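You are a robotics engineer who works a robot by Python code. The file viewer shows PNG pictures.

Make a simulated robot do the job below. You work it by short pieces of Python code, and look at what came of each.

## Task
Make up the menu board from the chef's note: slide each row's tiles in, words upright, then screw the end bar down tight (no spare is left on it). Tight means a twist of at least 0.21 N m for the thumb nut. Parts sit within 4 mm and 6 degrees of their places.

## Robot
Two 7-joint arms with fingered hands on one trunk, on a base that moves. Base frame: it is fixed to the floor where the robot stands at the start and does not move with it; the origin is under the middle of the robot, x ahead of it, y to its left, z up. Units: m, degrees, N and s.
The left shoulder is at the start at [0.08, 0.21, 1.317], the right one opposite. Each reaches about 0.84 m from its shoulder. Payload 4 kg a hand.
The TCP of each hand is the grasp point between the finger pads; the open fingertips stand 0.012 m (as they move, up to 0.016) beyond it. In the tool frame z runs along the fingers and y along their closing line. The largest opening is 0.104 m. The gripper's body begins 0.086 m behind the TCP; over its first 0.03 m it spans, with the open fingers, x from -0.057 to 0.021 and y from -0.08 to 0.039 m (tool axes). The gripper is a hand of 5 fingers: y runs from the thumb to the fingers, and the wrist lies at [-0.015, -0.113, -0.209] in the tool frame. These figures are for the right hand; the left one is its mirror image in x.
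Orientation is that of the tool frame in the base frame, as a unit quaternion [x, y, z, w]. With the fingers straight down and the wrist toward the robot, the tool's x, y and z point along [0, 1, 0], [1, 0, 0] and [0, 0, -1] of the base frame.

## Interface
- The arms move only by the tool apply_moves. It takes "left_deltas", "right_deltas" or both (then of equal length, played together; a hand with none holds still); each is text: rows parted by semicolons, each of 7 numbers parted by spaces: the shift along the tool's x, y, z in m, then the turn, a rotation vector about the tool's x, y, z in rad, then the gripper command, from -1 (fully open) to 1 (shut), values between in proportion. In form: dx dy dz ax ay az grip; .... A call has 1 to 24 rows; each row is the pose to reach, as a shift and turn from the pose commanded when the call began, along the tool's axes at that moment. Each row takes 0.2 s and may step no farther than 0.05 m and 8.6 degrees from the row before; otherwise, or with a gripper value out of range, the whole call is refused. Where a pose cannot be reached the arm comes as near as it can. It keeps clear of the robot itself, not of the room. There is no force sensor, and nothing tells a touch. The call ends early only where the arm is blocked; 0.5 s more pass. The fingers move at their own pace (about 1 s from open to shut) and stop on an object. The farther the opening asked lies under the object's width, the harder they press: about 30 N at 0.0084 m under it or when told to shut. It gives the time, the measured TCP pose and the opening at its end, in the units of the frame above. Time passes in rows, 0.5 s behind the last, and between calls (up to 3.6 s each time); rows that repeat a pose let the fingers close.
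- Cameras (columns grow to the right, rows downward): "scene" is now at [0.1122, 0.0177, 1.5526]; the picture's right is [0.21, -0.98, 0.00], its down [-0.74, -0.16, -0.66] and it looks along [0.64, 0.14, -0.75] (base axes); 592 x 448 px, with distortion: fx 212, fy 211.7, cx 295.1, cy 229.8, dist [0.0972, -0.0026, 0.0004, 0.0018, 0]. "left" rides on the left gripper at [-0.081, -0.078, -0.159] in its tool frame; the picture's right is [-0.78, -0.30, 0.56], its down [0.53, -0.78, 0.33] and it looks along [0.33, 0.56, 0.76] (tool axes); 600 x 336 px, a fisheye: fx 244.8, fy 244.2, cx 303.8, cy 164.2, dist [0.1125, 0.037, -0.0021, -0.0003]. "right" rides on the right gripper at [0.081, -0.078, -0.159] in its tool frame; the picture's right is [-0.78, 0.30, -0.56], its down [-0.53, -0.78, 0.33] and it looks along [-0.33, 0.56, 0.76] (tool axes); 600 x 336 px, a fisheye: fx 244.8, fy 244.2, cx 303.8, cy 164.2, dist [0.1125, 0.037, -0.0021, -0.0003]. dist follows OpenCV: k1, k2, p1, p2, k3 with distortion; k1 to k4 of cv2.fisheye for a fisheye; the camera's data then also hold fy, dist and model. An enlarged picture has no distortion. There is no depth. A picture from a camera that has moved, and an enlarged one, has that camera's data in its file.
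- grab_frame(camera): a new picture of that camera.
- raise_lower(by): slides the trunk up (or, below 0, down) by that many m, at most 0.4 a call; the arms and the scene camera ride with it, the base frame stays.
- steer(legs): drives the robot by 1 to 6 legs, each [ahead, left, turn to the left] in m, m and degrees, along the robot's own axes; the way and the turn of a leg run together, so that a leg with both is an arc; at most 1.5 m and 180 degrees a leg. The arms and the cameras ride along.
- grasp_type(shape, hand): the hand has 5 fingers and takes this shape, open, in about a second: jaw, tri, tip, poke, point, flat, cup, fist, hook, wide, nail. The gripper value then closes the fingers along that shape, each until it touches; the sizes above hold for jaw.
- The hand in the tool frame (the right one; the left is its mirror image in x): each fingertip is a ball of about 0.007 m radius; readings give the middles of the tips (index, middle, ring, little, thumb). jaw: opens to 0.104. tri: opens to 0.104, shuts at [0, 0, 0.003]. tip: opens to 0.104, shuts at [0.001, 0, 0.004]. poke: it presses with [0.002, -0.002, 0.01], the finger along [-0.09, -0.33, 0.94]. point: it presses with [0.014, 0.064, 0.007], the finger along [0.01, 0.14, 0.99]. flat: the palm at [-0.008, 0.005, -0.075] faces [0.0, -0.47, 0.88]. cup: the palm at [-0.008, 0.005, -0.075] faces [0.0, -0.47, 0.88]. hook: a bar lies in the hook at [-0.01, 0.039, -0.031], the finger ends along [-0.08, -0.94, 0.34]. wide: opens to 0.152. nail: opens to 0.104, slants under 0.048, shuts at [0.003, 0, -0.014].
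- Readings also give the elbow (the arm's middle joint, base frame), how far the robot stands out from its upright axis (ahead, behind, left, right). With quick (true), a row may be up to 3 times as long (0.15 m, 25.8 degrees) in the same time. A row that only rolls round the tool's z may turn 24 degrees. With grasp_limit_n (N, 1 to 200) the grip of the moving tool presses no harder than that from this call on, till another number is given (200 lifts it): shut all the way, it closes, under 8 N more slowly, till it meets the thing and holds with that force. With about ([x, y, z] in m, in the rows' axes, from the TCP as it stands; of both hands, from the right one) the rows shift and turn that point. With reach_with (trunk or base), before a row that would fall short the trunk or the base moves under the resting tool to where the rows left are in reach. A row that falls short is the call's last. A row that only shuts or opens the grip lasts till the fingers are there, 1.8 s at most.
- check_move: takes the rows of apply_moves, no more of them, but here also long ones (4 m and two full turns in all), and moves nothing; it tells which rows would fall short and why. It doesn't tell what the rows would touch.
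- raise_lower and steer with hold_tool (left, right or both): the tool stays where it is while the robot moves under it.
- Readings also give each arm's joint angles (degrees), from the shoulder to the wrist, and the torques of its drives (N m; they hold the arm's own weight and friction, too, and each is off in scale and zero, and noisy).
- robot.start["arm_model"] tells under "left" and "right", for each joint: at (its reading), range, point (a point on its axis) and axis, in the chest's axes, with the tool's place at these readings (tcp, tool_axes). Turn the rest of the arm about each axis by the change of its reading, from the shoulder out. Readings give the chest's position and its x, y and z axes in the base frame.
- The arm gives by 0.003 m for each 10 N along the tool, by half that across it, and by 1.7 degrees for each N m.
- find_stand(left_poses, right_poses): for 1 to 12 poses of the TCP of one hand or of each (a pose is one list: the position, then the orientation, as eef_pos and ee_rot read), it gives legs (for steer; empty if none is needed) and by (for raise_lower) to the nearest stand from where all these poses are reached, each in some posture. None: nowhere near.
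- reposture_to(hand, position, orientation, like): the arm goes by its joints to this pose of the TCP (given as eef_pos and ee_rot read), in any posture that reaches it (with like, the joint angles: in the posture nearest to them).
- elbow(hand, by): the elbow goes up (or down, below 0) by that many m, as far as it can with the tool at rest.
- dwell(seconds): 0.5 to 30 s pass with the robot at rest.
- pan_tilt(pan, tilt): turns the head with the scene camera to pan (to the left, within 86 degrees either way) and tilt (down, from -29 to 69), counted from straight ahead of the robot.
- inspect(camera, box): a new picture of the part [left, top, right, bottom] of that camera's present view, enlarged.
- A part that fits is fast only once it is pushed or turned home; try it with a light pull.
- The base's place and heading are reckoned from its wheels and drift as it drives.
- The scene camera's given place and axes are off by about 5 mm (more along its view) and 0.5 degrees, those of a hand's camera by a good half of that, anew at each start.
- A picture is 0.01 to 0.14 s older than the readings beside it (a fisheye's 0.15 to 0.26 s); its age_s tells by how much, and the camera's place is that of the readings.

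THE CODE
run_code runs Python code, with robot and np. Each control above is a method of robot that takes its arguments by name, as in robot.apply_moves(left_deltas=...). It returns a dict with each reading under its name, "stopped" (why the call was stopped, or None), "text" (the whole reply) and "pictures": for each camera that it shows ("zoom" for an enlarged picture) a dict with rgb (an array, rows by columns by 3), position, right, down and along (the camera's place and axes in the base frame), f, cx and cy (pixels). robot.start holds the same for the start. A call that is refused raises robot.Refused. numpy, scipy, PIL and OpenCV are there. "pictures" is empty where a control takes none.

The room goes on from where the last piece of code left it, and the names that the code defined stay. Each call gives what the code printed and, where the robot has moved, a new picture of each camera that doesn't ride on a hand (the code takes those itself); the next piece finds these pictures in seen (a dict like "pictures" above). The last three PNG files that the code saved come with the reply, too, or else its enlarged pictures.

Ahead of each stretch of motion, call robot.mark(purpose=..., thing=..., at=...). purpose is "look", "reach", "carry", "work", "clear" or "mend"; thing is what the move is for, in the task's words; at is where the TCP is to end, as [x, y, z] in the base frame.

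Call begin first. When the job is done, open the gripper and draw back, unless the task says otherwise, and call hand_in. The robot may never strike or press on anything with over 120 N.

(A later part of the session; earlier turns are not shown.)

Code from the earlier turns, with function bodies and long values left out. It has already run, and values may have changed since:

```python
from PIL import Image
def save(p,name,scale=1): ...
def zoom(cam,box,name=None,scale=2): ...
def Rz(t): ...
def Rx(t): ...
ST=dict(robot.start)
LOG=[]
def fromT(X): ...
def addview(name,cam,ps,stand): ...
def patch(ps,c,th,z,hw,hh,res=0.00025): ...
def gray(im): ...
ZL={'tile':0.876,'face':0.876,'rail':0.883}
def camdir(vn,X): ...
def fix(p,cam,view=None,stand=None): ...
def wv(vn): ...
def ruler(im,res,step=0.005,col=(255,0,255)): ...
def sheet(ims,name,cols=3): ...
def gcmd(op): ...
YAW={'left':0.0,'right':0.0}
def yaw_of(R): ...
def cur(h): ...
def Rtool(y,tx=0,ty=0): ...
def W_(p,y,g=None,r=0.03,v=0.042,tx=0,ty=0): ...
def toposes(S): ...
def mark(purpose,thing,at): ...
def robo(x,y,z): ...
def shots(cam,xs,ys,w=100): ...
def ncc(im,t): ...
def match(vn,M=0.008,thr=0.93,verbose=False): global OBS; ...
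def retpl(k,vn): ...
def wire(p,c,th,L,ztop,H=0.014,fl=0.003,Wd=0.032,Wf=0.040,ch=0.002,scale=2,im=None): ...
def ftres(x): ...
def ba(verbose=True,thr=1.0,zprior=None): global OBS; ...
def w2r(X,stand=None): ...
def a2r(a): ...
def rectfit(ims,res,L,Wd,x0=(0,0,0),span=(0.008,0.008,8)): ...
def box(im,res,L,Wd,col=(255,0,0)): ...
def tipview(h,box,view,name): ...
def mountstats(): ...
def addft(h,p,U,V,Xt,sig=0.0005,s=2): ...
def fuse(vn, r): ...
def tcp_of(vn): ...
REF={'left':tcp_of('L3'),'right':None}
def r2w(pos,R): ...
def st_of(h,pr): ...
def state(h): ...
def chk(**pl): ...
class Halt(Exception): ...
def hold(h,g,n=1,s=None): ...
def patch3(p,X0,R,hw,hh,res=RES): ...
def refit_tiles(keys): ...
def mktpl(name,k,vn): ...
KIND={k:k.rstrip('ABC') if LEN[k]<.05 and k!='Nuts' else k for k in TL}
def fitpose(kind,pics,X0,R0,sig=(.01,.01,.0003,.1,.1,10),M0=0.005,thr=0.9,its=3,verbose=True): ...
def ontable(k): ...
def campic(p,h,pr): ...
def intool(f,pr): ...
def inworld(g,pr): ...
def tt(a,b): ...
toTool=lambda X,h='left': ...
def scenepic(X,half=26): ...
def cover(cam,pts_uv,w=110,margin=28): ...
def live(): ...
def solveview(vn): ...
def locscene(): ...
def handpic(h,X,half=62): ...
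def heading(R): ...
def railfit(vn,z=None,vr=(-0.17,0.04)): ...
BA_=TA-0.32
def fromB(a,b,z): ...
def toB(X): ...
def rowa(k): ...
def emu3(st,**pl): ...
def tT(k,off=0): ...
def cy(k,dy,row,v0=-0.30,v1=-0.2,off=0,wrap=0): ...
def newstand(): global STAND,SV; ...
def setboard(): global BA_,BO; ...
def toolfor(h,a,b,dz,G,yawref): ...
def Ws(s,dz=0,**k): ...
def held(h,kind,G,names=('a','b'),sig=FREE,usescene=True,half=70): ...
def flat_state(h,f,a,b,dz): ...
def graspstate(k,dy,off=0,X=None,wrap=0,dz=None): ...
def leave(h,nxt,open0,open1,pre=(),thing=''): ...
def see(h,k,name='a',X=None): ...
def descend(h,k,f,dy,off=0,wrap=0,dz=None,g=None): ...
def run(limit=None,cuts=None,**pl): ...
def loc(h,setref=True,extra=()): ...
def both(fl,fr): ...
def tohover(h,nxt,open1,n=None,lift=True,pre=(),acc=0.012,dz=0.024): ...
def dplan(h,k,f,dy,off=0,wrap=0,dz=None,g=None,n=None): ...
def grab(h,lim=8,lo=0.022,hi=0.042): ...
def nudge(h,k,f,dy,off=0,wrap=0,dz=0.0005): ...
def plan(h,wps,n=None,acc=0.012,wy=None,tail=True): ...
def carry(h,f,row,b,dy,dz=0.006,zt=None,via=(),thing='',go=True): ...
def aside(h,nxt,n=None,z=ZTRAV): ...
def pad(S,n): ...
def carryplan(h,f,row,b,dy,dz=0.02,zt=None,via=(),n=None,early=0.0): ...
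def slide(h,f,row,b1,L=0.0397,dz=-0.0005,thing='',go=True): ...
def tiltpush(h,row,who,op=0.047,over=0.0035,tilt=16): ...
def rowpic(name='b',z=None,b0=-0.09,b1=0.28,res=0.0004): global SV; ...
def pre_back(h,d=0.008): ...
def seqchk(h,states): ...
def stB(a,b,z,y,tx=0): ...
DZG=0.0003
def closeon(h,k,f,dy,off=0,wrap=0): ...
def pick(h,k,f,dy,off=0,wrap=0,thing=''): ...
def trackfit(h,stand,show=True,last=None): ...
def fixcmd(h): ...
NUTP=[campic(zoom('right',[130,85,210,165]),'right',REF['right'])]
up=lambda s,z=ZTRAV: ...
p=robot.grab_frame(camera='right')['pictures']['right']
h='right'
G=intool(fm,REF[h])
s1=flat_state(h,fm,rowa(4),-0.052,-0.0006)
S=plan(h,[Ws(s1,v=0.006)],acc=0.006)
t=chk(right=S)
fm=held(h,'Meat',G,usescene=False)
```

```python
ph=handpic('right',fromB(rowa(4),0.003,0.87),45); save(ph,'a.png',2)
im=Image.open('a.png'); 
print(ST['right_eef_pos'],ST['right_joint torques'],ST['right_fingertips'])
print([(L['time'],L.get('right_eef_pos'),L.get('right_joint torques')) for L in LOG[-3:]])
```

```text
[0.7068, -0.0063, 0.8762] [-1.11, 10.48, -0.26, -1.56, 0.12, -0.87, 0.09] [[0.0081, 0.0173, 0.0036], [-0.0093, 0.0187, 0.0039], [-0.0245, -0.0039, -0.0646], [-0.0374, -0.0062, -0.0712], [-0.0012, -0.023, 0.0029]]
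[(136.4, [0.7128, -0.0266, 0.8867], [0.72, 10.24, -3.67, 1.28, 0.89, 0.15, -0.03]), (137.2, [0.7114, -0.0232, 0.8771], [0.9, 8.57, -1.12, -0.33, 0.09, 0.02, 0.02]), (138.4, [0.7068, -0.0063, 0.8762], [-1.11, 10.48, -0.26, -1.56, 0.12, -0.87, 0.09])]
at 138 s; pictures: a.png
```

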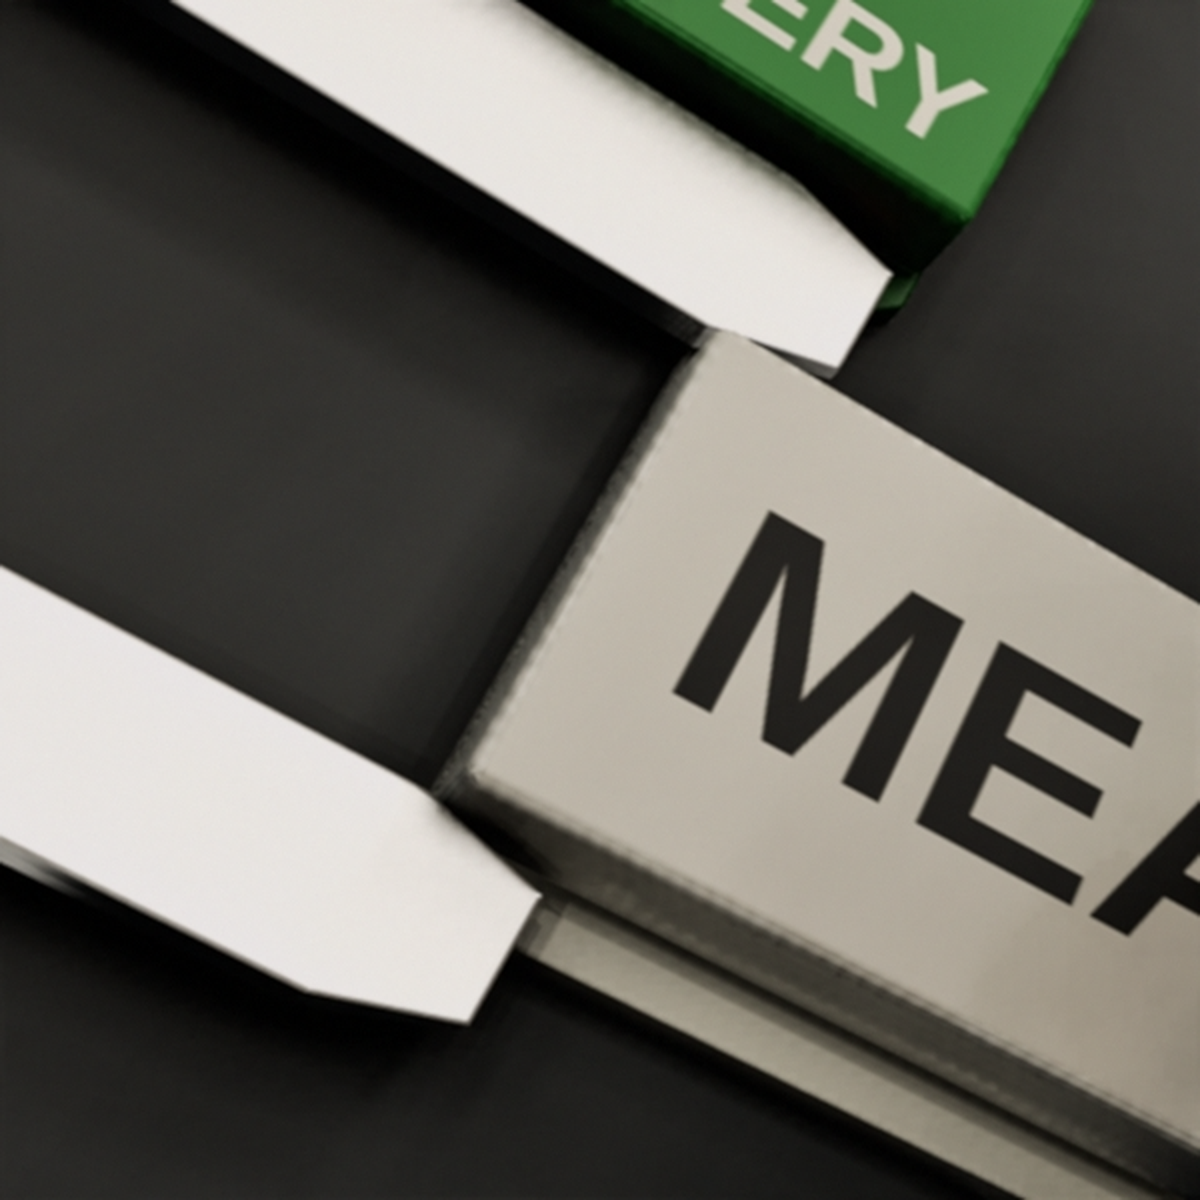

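```python
h='right'
G=intool(fm,REF[h]); s0=state(h); s1=s0.copy(); s1[:3]+=Rz(np.radians(BA_))@np.array([-0.0003,0.012,0.0007])
sa=s0.copy(); sa[2]+=0.0007
S=np.vstack([sa+(s1-sa)*k for k in (0.1,0.5,0.95,1)])
mark('work','MEATBALLS tile',S[-1][:3]); run(right=S)
fm=held(h,'Meat',G,usescene=False); print(ST['right_opening'],ST['right_joint torques'])
ph=handpic('right',fromB(rowa(4),0.003,0.87),45); save(ph,'b.png',1)
```

```text
right t=139.6 rows 4 read-cmd mm [-1.2  7.  -1.2] deg [ 0.13 -0.07  0.12] open 0.0274 q [-84  79 129 108 -18 -38 -76] chest z 1.2783
R62 11 matches
R62 n 8 med 0.20 seen-ref mm [-2.1  3.3 -0.8] deg [ 0.04 -0.04  0.08] T [ 0.6645 -0.232   0.8768]
Meat wins [77] med err mm 0.04 shift mm [ 0.14  0.44 -0.01] turn [-0.04  0.03 -1.11]
  board mm [-46.9 -40.9  -0.1] rot [-0.04  0.21  0.03] in tool [ 4.7 -1.3  0.6]
0.0274 [-0.76, 10.77, -0.93, -0.73, 0.14, -0.49, 0.07]
at 140 s; pictures: scene, a.png, b.png
```

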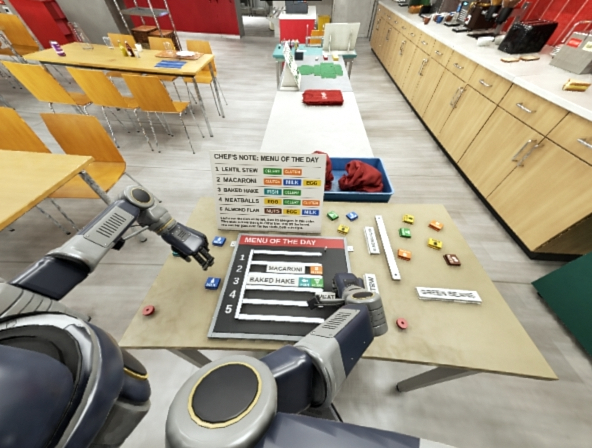

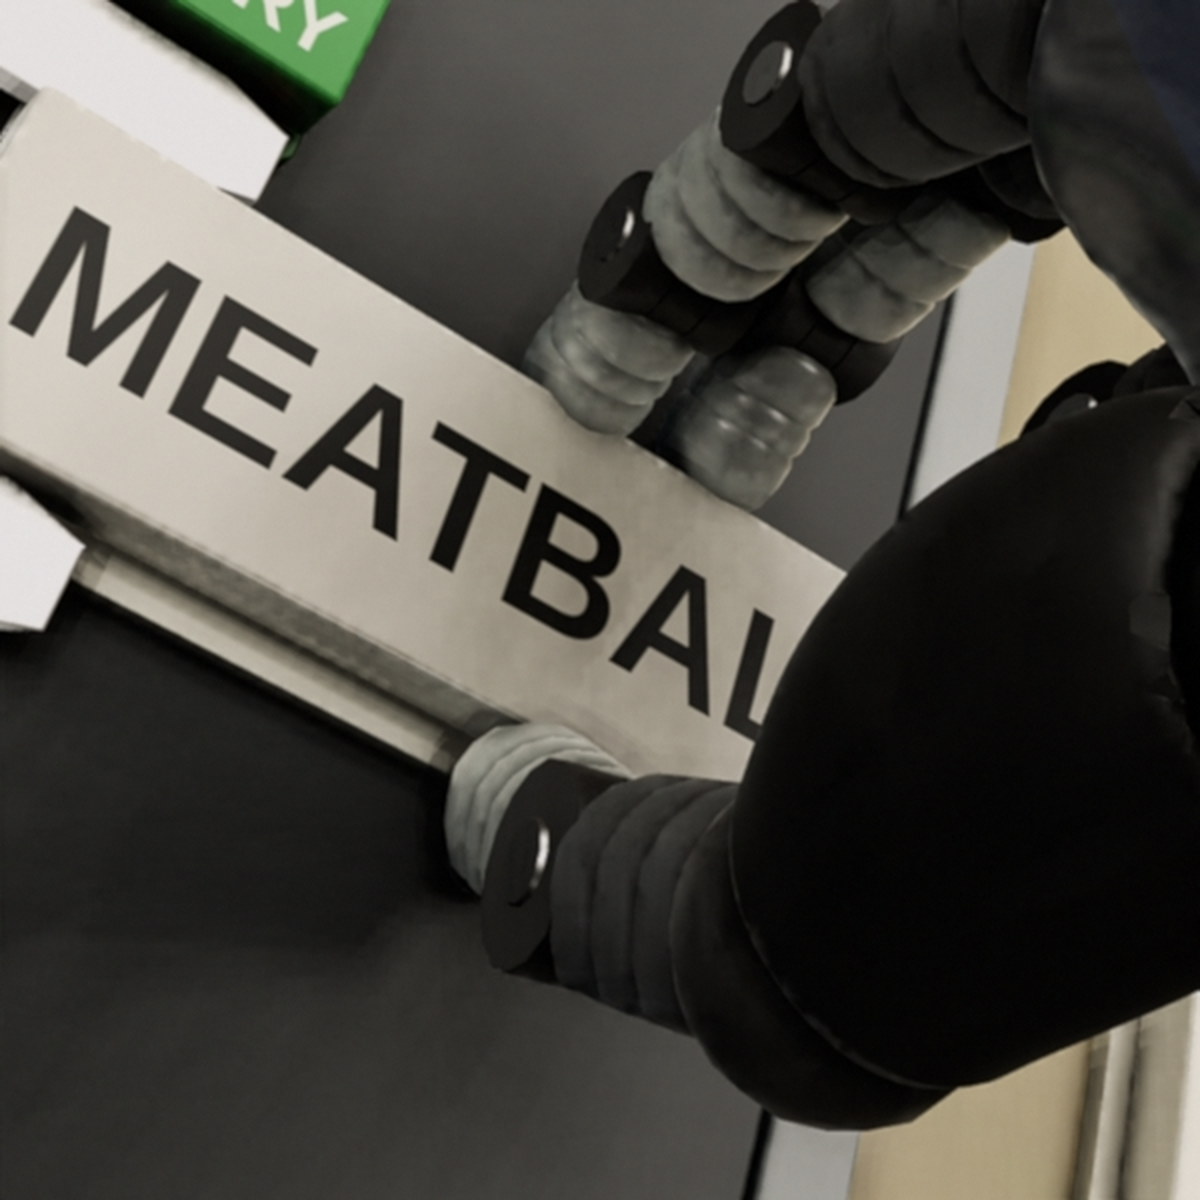

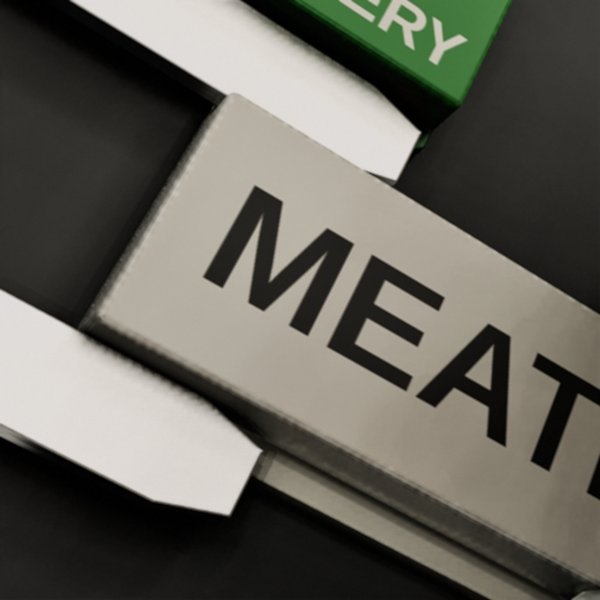

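```python
h='right'
print([(j['range']) for j in robot.start['arm_model']['right']['joints']] if 'joints' in robot.start['arm_model']['right'] else robot.start['arm_model']['right'])
G=intool(fm,REF[h]); s0=state(h); s1=s0.copy(); s1[:3]+=Rz(np.radians(BA_))@np.array([0.0007,-0.024-toB(REF[h][0])[1],0.0003])
S=plan(h,[Ws(s1,v=0.009)],acc=0.008); t=chk(right=S); assert 'every' in t
mark('work','MEATBALLS tile',S[-1][:3]); run(right=S)
fm=held(h,'Meat',G,usescene=False,names=None); print(ST['right_opening'],toB(REF[h][0]))
nxt=graspstate('Lentil',0,0.004)
S=leave(h,nxt,0.042,0.047); t=chk(right=S); print(len(S),t); print(S.round(3))
```

```text
{'at': [-30.28, 54.24, 27.91, 98.53, -26.66, -106.93, -12.24], 'range': [[-107.0, 107.0], [-66.0, 124.0], [-147.0, 147.0], [2.0, 147.0], [-164.0, 164.0], [-115.0, 115.0], [-172.0, 172.0]], 'point': [[0.0768, -0.2109, 0.0701], [0.077, -0.2109, 0.0001], [0.1402, -0.174, -0.0523], [0.274, -0.0851, -0.189], [0.3127, -0.1123, -0.1031], [0.4287, -0.1538, 0.0595], [0.471, -0.1538, 0.0038]], 'axis': [[0.0023, 0.0006, -1.0], [0.5042, -0.8636, 0.0006], [0.7021, 0.4095, -0.5825], [0.2102, -0.9008, -0.38], [0.5686, -0.2036, 0.7971], [-0.169, -0.9771, -0.129], [0.6046, 0.0006, -0.7965]], 'slides': [False, False, False, False, False, False, False], 'tcp': [0.5429, -0.1387, -0.1493], 'tool_axes': [[0.0001, 1.0, 0.0008], [1.0, -0.0001, 0.0035], [0.0035, 0.0008, -1.0]]}
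right t=140.6 rows 5 read-cmd mm [ 0.5  2.3 -1.1] deg [ 0.09  0.06 -0.02] open 0.0273 q [-85  81 129 106 -20 -34 -75] chest z 1.2783
R63 11 matches
R63 n 9 med 0.14 seen-ref mm [ 0.7 -3.4 -0.2] deg [0.09 0.11 0.09] T [ 0.6649 -0.2139  0.8768]
Meat wins [77] med err mm 0.04 shift mm [-0.04  0.17 -0.05] turn [-0.1  -0.13 -0.22]
  board mm [-46.7 -22.6  -0.1] rot [-0.04  0.2  -0.1 ] in tool [ 4.9 -1.4  0.6]
0.0273 [-0.0453 -0.0275  0.8768]
18 every row is in reach
[[  0.698   0.022   0.877  18.896  -1.801  -0.106   0.192]
 [  0.698   0.022   0.884  18.896  -1.473  -0.087   0.192]
 [  0.698   0.021   0.903  19.41   -0.657  -0.039   0.192]
 [  0.701   0.014   0.918  24.278  -0.004  -0.      0.187]
 [  0.706   0.006   0.918  30.712   0.      0.      0.18 ]
 [  0.711  -0.005   0.918  38.734   0.      0.      0.171]
 [  0.716  -0.016   0.918  46.833   0.      0.      0.163]
 [  0.721  -0.027   0.918  54.931   0.      0.      0.154]
 [  0.726  -0.037   0.918  63.03    0.      0.      0.145]
 [  0.731  -0.048   0.918  71.129   0.      0.      0.137]
 [  0.736  -0.059   0.918  79.227   0.      0.      0.128]
 [  0.741  -0.07    0.918  87.326   0.      0.      0.12 ]
 [  0.746  -0.081   0.918  95.418   0.      0.      0.111]
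 [  0.751  -0.09    0.918 102.334   0.      0.      0.104]
 [  0.754  -0.097   0.912 107.695   0.      0.      0.098]
 [  0.755  -0.099   0.894 109.342   0.      0.      0.096]
 [  0.755  -0.099   0.887 109.346   0.      0.      0.096]
 [  0.755  -0.099   0.887 109.346   0.      0.      0.096]]
at 141 s; pictures: scene, 1078_zoom.png, 1079_zoom.png, 1081_zoom.png
```

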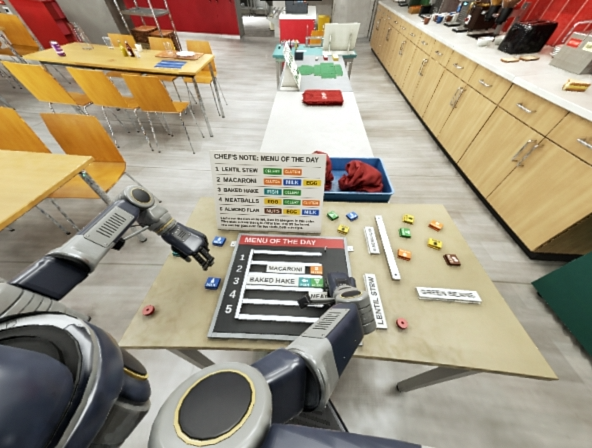

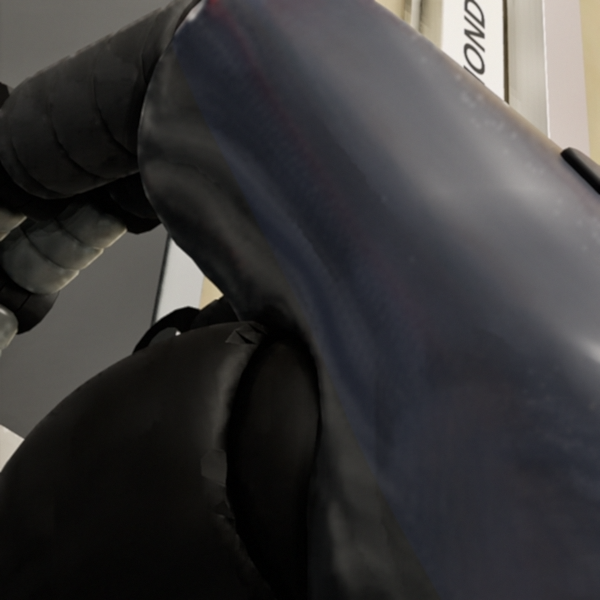

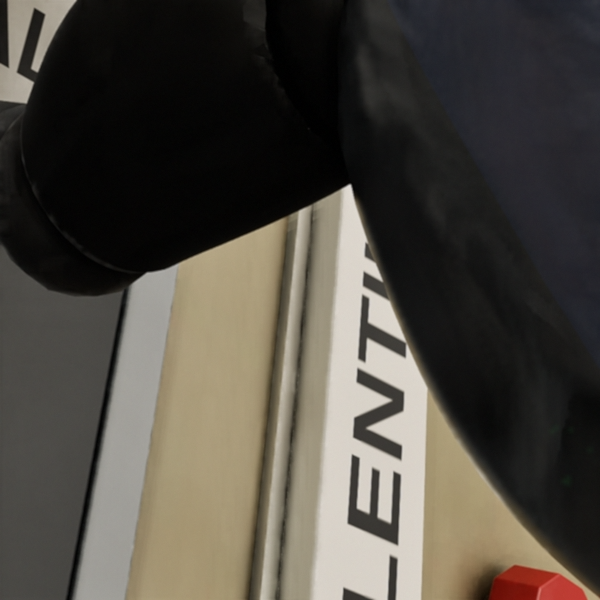

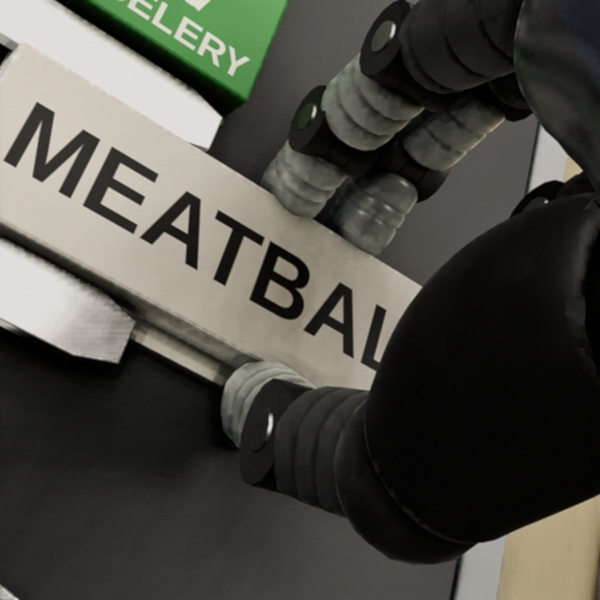

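```python
mark('reach','LENTIL STEW tile',nxt[:3]); run(right=S)
fl=see('right','Lentil')
p=robot.grab_frame(camera='right')['pictures']['right']; save(p,'b.png',2)
```

```text
right t=145.2 rows 18 read-cmd mm [-1.   6.6 -2.8] deg [ 0.44  0.06 -0.34] open 0.0458 q [ -36   62   95   78  -42 -110 -143] chest z 1.277
R64 6 matches
R64 n 5 med 0.23 seen-ref mm [ 0.1  4.4 -0.1] deg [ 0.13 -0.01 -0.29] T [ 0.6797 -0.3428  0.8864]
Lentil wins [83] med err mm 0.04 shift mm [ 0.21 -0.62 -1.07] turn [ 0.05 -0.01  0.  ]
  in tool [ 5.1 -3.9 25.2]
at 145 s; pictures: scene, a.png, b.png
```

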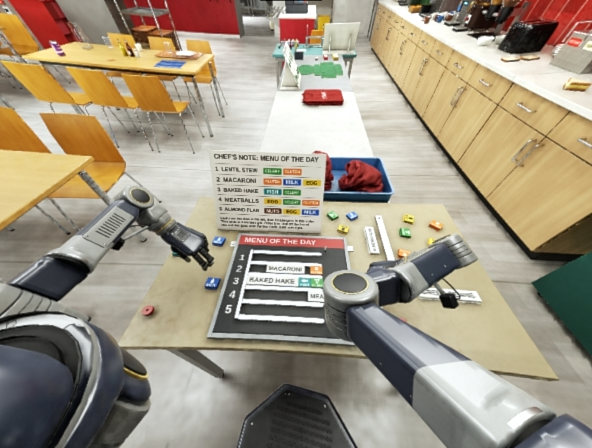

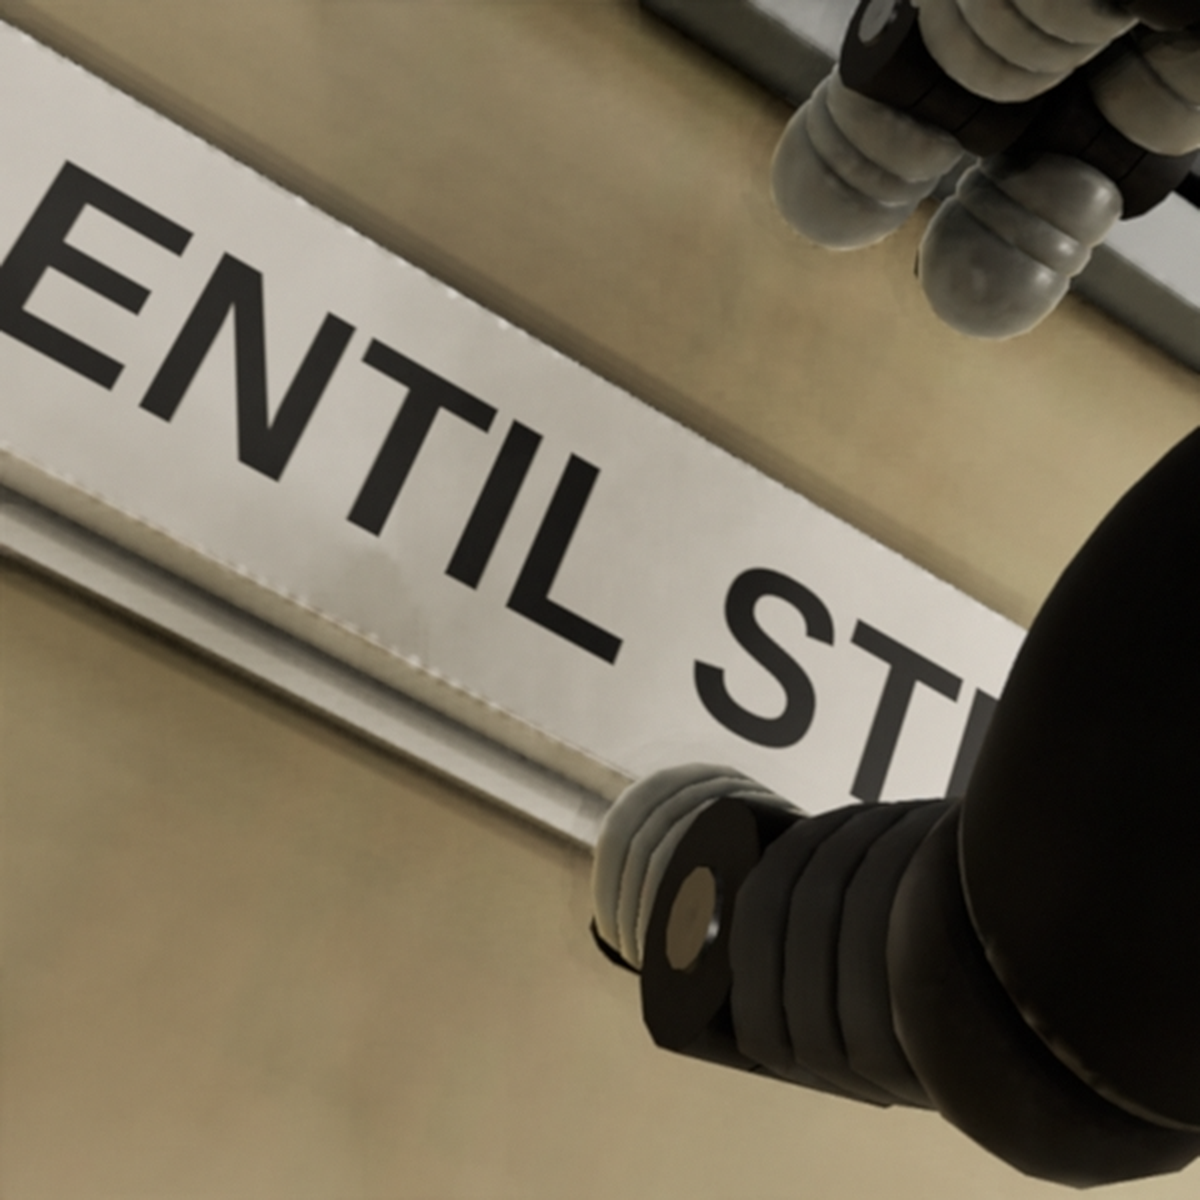

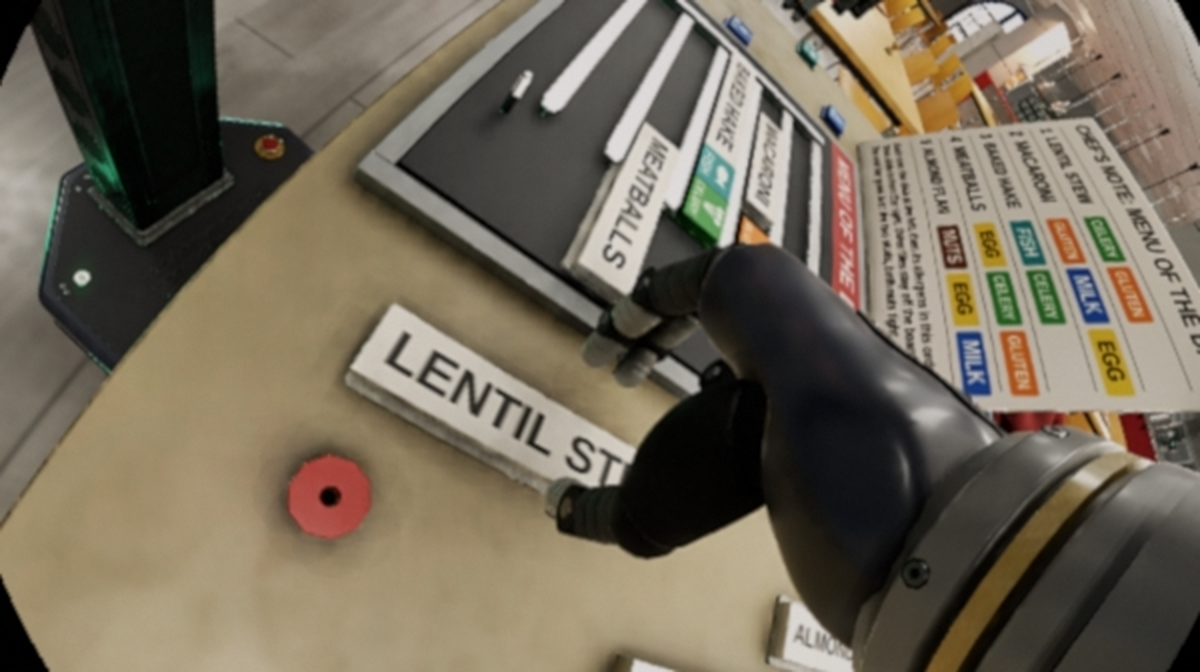

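```python
def closeon(h,k,f,dy,off=0,wrap=0):
    s=graspstate(k,dy,off,f,wrap,DZG+0.0002); s[2]+=f[0][2]-ZL['tile']; s[3:]=state(h)[3:]; d=s[:3]-REF[h][0]
    if d[2]<-0.0009 or d[2]>0.0008 or np.linalg.norm(d[:2])>0.0016: S=np.vstack([s,hold(h,1.0,3,s=s)])
    else: S=hold(h,1.0)
    run(limit=8,**{h:S}); print(ST[h+'_fingertips'][0],ST[h+'_fingertips'][4])
    lo,hi=(0.031,0.040) if dy%180!=0 else (0.023,0.032)
    assert lo<ST[h+'_opening']<hi,'opening'
    return held(h,KIND[k],intool(f,REF[h]),usescene=False)
NUTP.append(campic(zoom('right',[130,213,200,283]),'right',REF['right'])); save(NUTP[1],'b.png',1)
fl=pick('right','Lentil',fl,0,0.004,thing='LENTIL STEW tile')
```

```text
right t=146.4 rows 5 read-cmd mm [-1.6  2.3  0.8] deg [0.19 0.07 0.25] open 0.0463 q [ -34   60   96   74  -40 -108 -143] chest z 1.2773
R65 5 matches
R65 n 5 med 0.05 seen-ref mm [ 0.2 -1.2  0.9] deg [0.25 0.1  0.27] T [ 0.6785 -0.3479  0.8627]
Lentil wins [67] med err mm 0.05 shift mm [-1.94  0.64  1.62] turn [ 0.01 -0.02 -0.02]
  in tool [ 4.4 -0.7 -0.1]
right t=147.1 rows 1 read-cmd mm [-1.2  2.4 -0.6] deg [-0.06 -0.02 -0.03] open 0.0342 q [ -34   60   96   74  -40 -108 -143] chest z 1.2772
[0.009, 0.0246, 0.0034] [-0.0004, -0.0272, 0.0043]
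Traceback (most recent call last):
  File "code116", line 10, in <module>
    fl=pick('right','Lentil',fl,0,0.004,thing='LENTIL STEW tile')
  File "code81", line 15, in pick
    f=see(h,k,None,f); return closeon(h,k,f,dy,off,wrap)
                              ~~~~~~~^^^^^^^^^^^^^^^^^^^
  File "code116", line 7, in closeon
    assert lo<ST[h+'_opening']<hi,'opening'
           ^^^^^^^^^^^^^^^^^^^^^^
AssertionError: opening
at 147 s; pictures: scene, b.png
```

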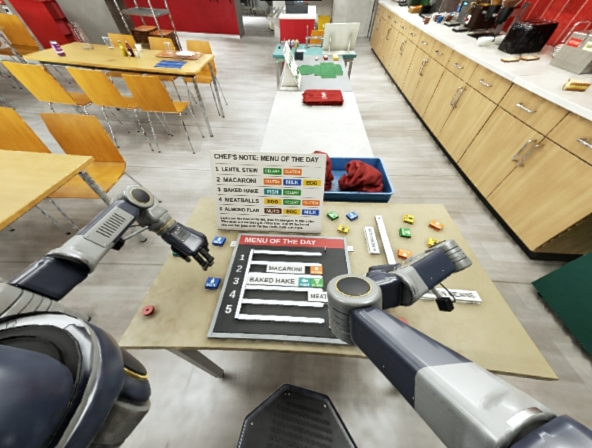

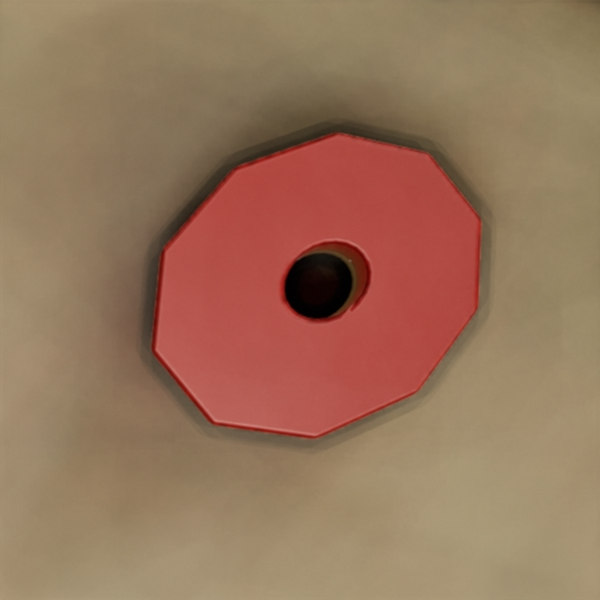

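```python
s=state('right'); s[2]+=0.0006; s[6]=1.0
run(limit=8,right=np.tile(s,(2,1))); print(ST['right_fingertips'])
fl=held('right','Lentil',intool(ontable('Lentil'),REF['right']),usescene=False)
```

```text
right t=148.0 rows 2 read-cmd mm [-1.1  2.2 -1.3] deg [-0.06 -0.   -0.14] open 0.028 q [ -34   60   96   74  -40 -108 -143] chest z 1.2772
[[0.0087, 0.0191, 0.0041], [-0.009, 0.0204, 0.0041], [-0.0252, -0.0075, -0.0573], [-0.0356, -0.0079, -0.0646], [-0.0008, -0.0246, 0.0026]]
R66 2 matches
R66 n 2 med 0.08 seen-ref mm [ 0.8  0.7 -1.2] deg [-0.09  0.12 -0.2 ] T [ 0.6794 -0.3475  0.8621]
Lentil wins [71] med err mm 0.04 shift mm [-2.42  0.84  1.37] turn [ 0.45 -0.05 -0.08]
  board mm [ -36.3 -162.9  -12.6] rot [ 0.4   0.31 89.95] in tool [ 5.3 -1.4 -0.3]
at 148 s; pictures: scene, a.png
```

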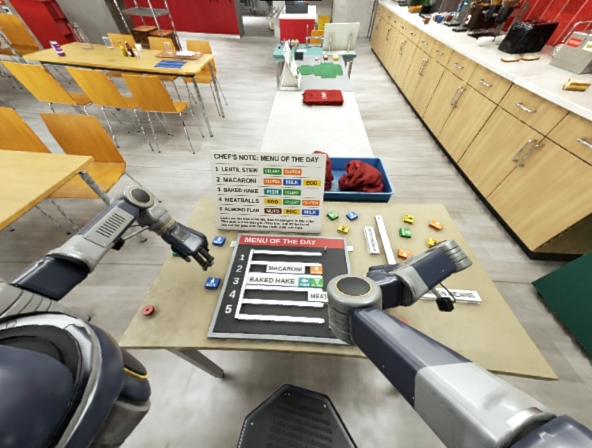

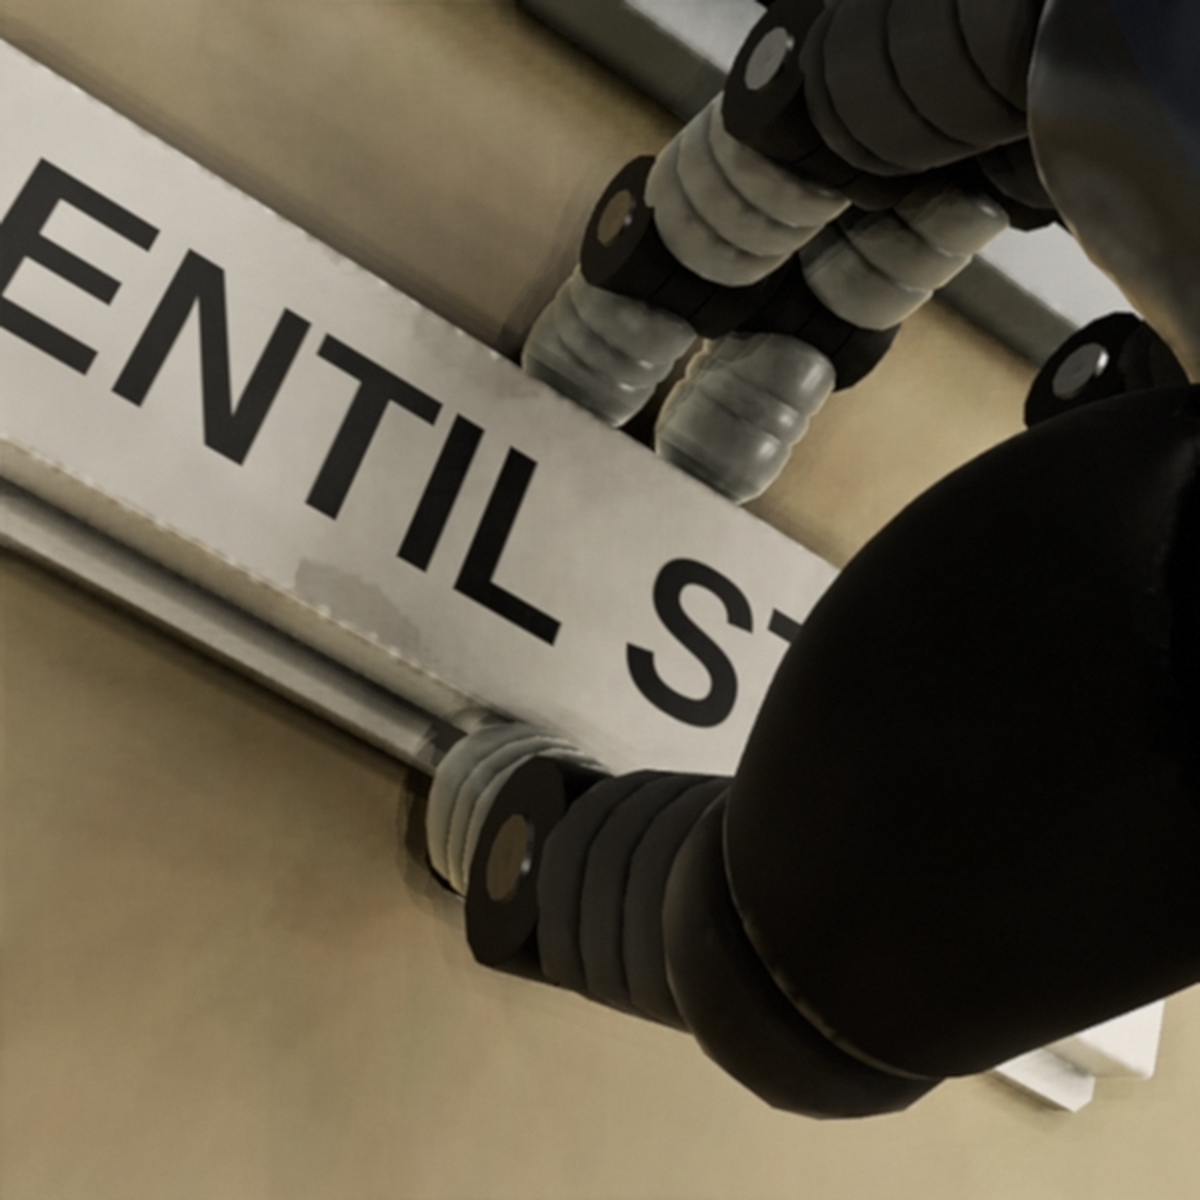

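```python
h='right'
REF[h]=(REF[h][0],fixcmd(h)[1])
G,S=carryplan(h,fl,1,-0.096,0,dz=0.012,zt=0.921); t=chk(right=S); print(len(S),t); assert 'every' in t
mark('carry','LENTIL STEW tile',S[-1][:3]); run(right=S)
fl=held(h,'Lentil',G,usescene=False); print(ST['right_opening'])
p=robot.grab_frame(camera='right')['pictures']['right']; save(p,'b.png',2)
```

```text
17 every row is in reach
right t=151.9 rows 17 read-cmd mm [-1.4  4.4 -2.8] deg [ 0.34  0.04 -0.34] open 0.0265 q [-57  77 113  83 -44 -42 -62] chest z 1.2747
R67 5 matches
R67 n 5 med 0.10 seen-ref mm [-0.7  2.6 -3.7] deg [ 0.35  0.19 -0.12] T [ 0.8036 -0.2856  0.8848]
Lentil wins [73] med err mm 0.03 shift mm [ 0.74 -0.61 -0.14] turn [ 0.99  1.55 -0.71]
  board mm [ 93.  -94.    8.2] rot [ 0.86  1.74 -0.36] in tool [ 4.6 -0.7  0.3]
0.0265
at 152 s; pictures: scene, a.png, b.png
```

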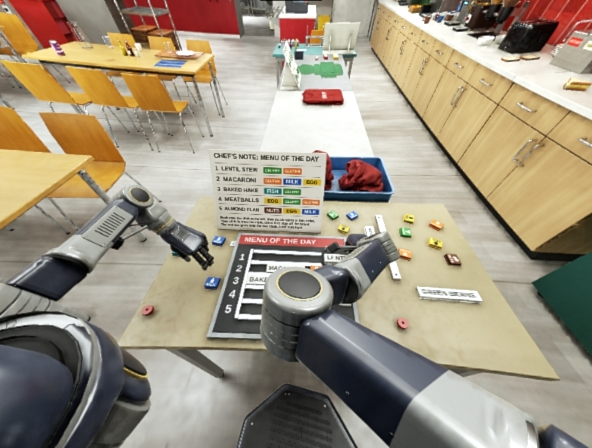

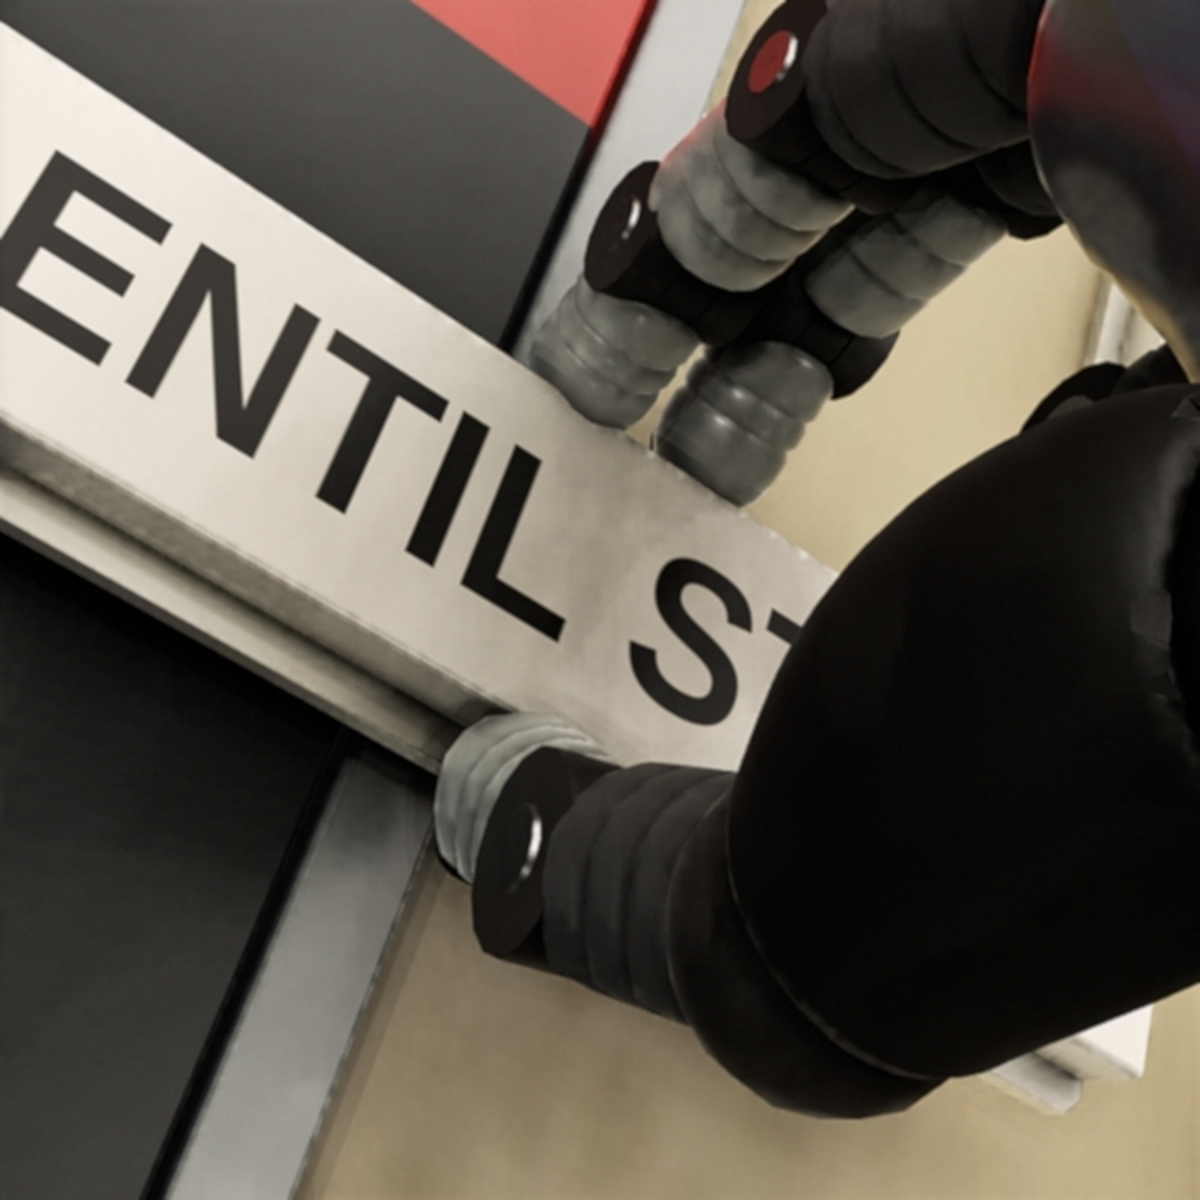

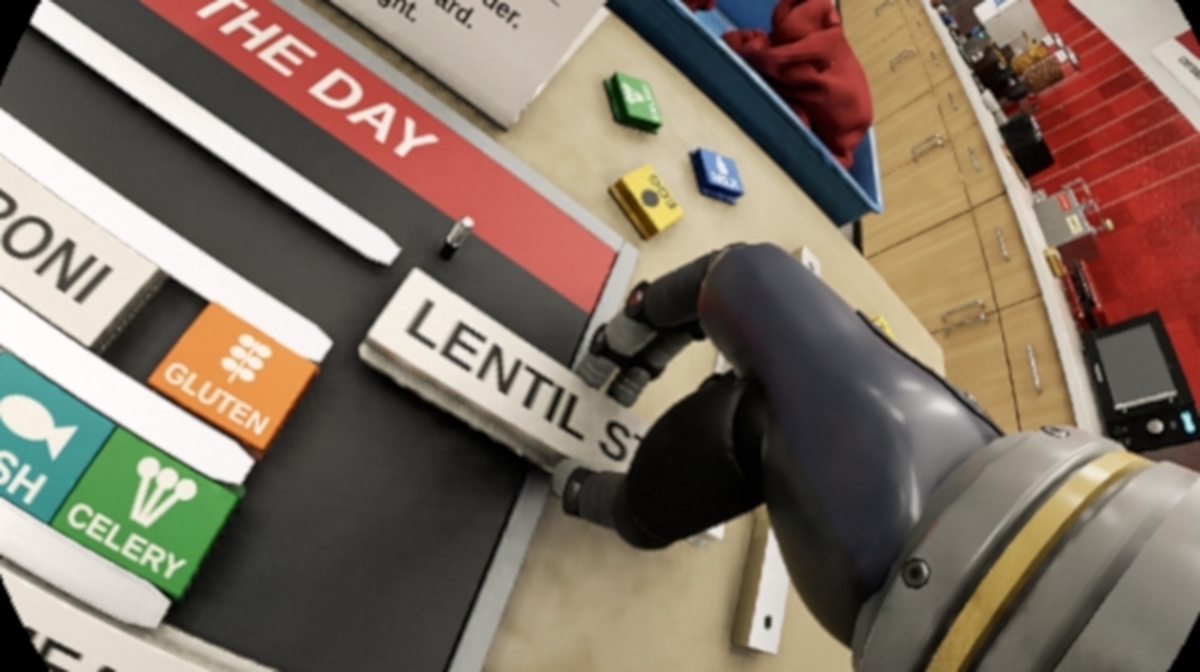

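```python
h='right'
def toolfor2(h,a,b,dz,G,yawref,pitch=0.0):
    X=fromB(a,b,ZL['face']+0.012+dz); R=Rz(np.radians(BA_))@Rx(np.radians(-pitch))@G[1].T; p=X-R@G[0]
    y0=YAW[h]; YAW[h]=yawref; s=st_of(h,(p,R)); YAW[h]=y0; return s
G=intool(fl,REF[h]); s1=toolfor2(h,rowa(1),-0.0905,0.0004,G,BA_,0.3); print(s1)
S=plan(h,[Ws(s1,0.003,r=0.002,v=0.006),Ws(s1,v=0.003)],acc=0.008); t=chk(right=S); print(len(S),t); assert 'every' in t
mark('carry','LENTIL STEW tile',S[-1][:3]); run(right=S)
fl=held(h,'Lentil',G,usescene=False,names=None); print(ST['right_opening'],ST['right_joint torques'])
ph=handpic('right',fromB(rowa(1),-0.003,0.87),45); save(ph,'a.png',2)
```

```text
[ 0.8509  0.0034  0.8772 20.1004 -1.3759 -1.6605  1.    ]
5 every row is in reach
right t=152.9 rows 5 read-cmd mm [-0.7  3.6  0.8] deg [-0.36 -0.    0.11] open 0.0264 q [-59  76 114  83 -40 -39 -64] chest z 1.2752
R68 5 matches
R68 n 5 med 0.13 seen-ref mm [ 0.6 -0.5  3.2] deg [-0.38 -0.01  0.03] T [ 0.8031 -0.2828  0.8803]
Lentil wins [71] med err mm 0.03 shift mm [-0.18  0.3  -0.2 ] turn [-0.85 -0.48  0.69]
  board mm [ 92.3 -90.8   3.4] rot [-1.12 -0.48  0.31] in tool [ 5.  -0.9  0.5]
0.0264 [1.1, 13.09, -4.49, -0.08, 0.62, 0.53, 0.05]
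at 153 s; pictures: scene, a.png
```

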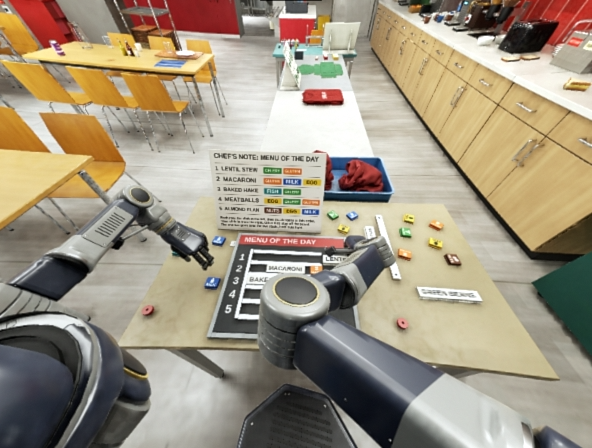

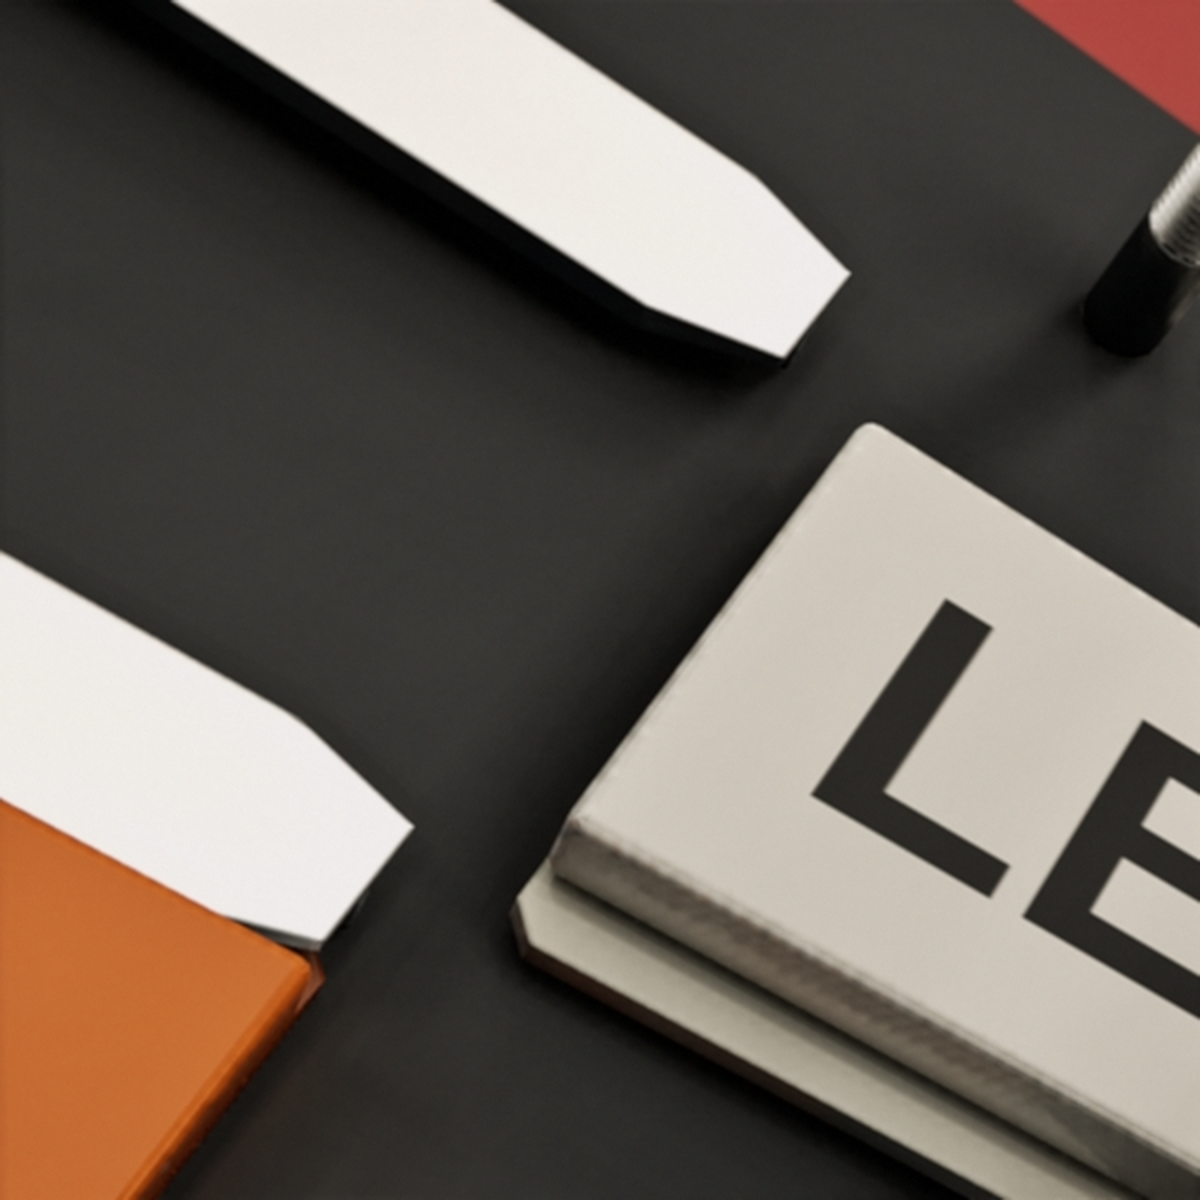

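```python
h='right'
G=intool(fl,REF[h]); s1=toolfor2(h,rowa(1),-0.090,0.0003,G,BA_,0.5); s1[4]=state(h)[4]+0.3; print(s1-state(h))
eb=Rz(np.radians(BA_))@np.array([0,1.,0])
rows=[]
for db in (0,0.0015,0.006,0.012,0.018,0.0205,0.021):
    s=s1.copy(); s[:3]+=eb*db; rows.append(s)
S=np.array(rows); t=chk(right=S); assert 'every' in t
mark('work','LENTIL STEW tile',S[-1][:3]); run(right=S)
fl=held(h,'Lentil',G,usescene=False,names=None); print(ST['right_opening'],ST['right_joint torques'])
ph=handpic('right',fromB(rowa(1),-0.003,0.87),45); save(ph,'a.png',2)
```

```text
[-0.0005  0.0007 -0.0031 -0.3223  0.3     0.6215  0.    ]
right t=154.5 rows 7 read-cmd mm [ 2.8 -6.4 -0.1] deg [-0.17 -0.38 -0.47] open 0.0259 q [-61  76 115  82 -42 -36 -62] chest z 1.2761
R69 5 matches
R69 n 5 med 0.12 seen-ref mm [  3.4 -10.4  -0.5] deg [-0.07 -0.38 -0.61] T [ 0.8026 -0.2719  0.8767]
Lentil wins [72] med err mm 0.03 shift mm [-0.14 -3.89  0.35] turn [1.38 0.51 4.09]
  board mm [ 91.7 -83.8   0.1] rot [ 0.26 -0.01  4.  ] in tool [ 1.1 -1.   0.2]
0.0259 [-5.29, 15.34, -0.88, -5.56, 1.3, -2.38, 0.52]
at 155 s; pictures: scene, a.png
```

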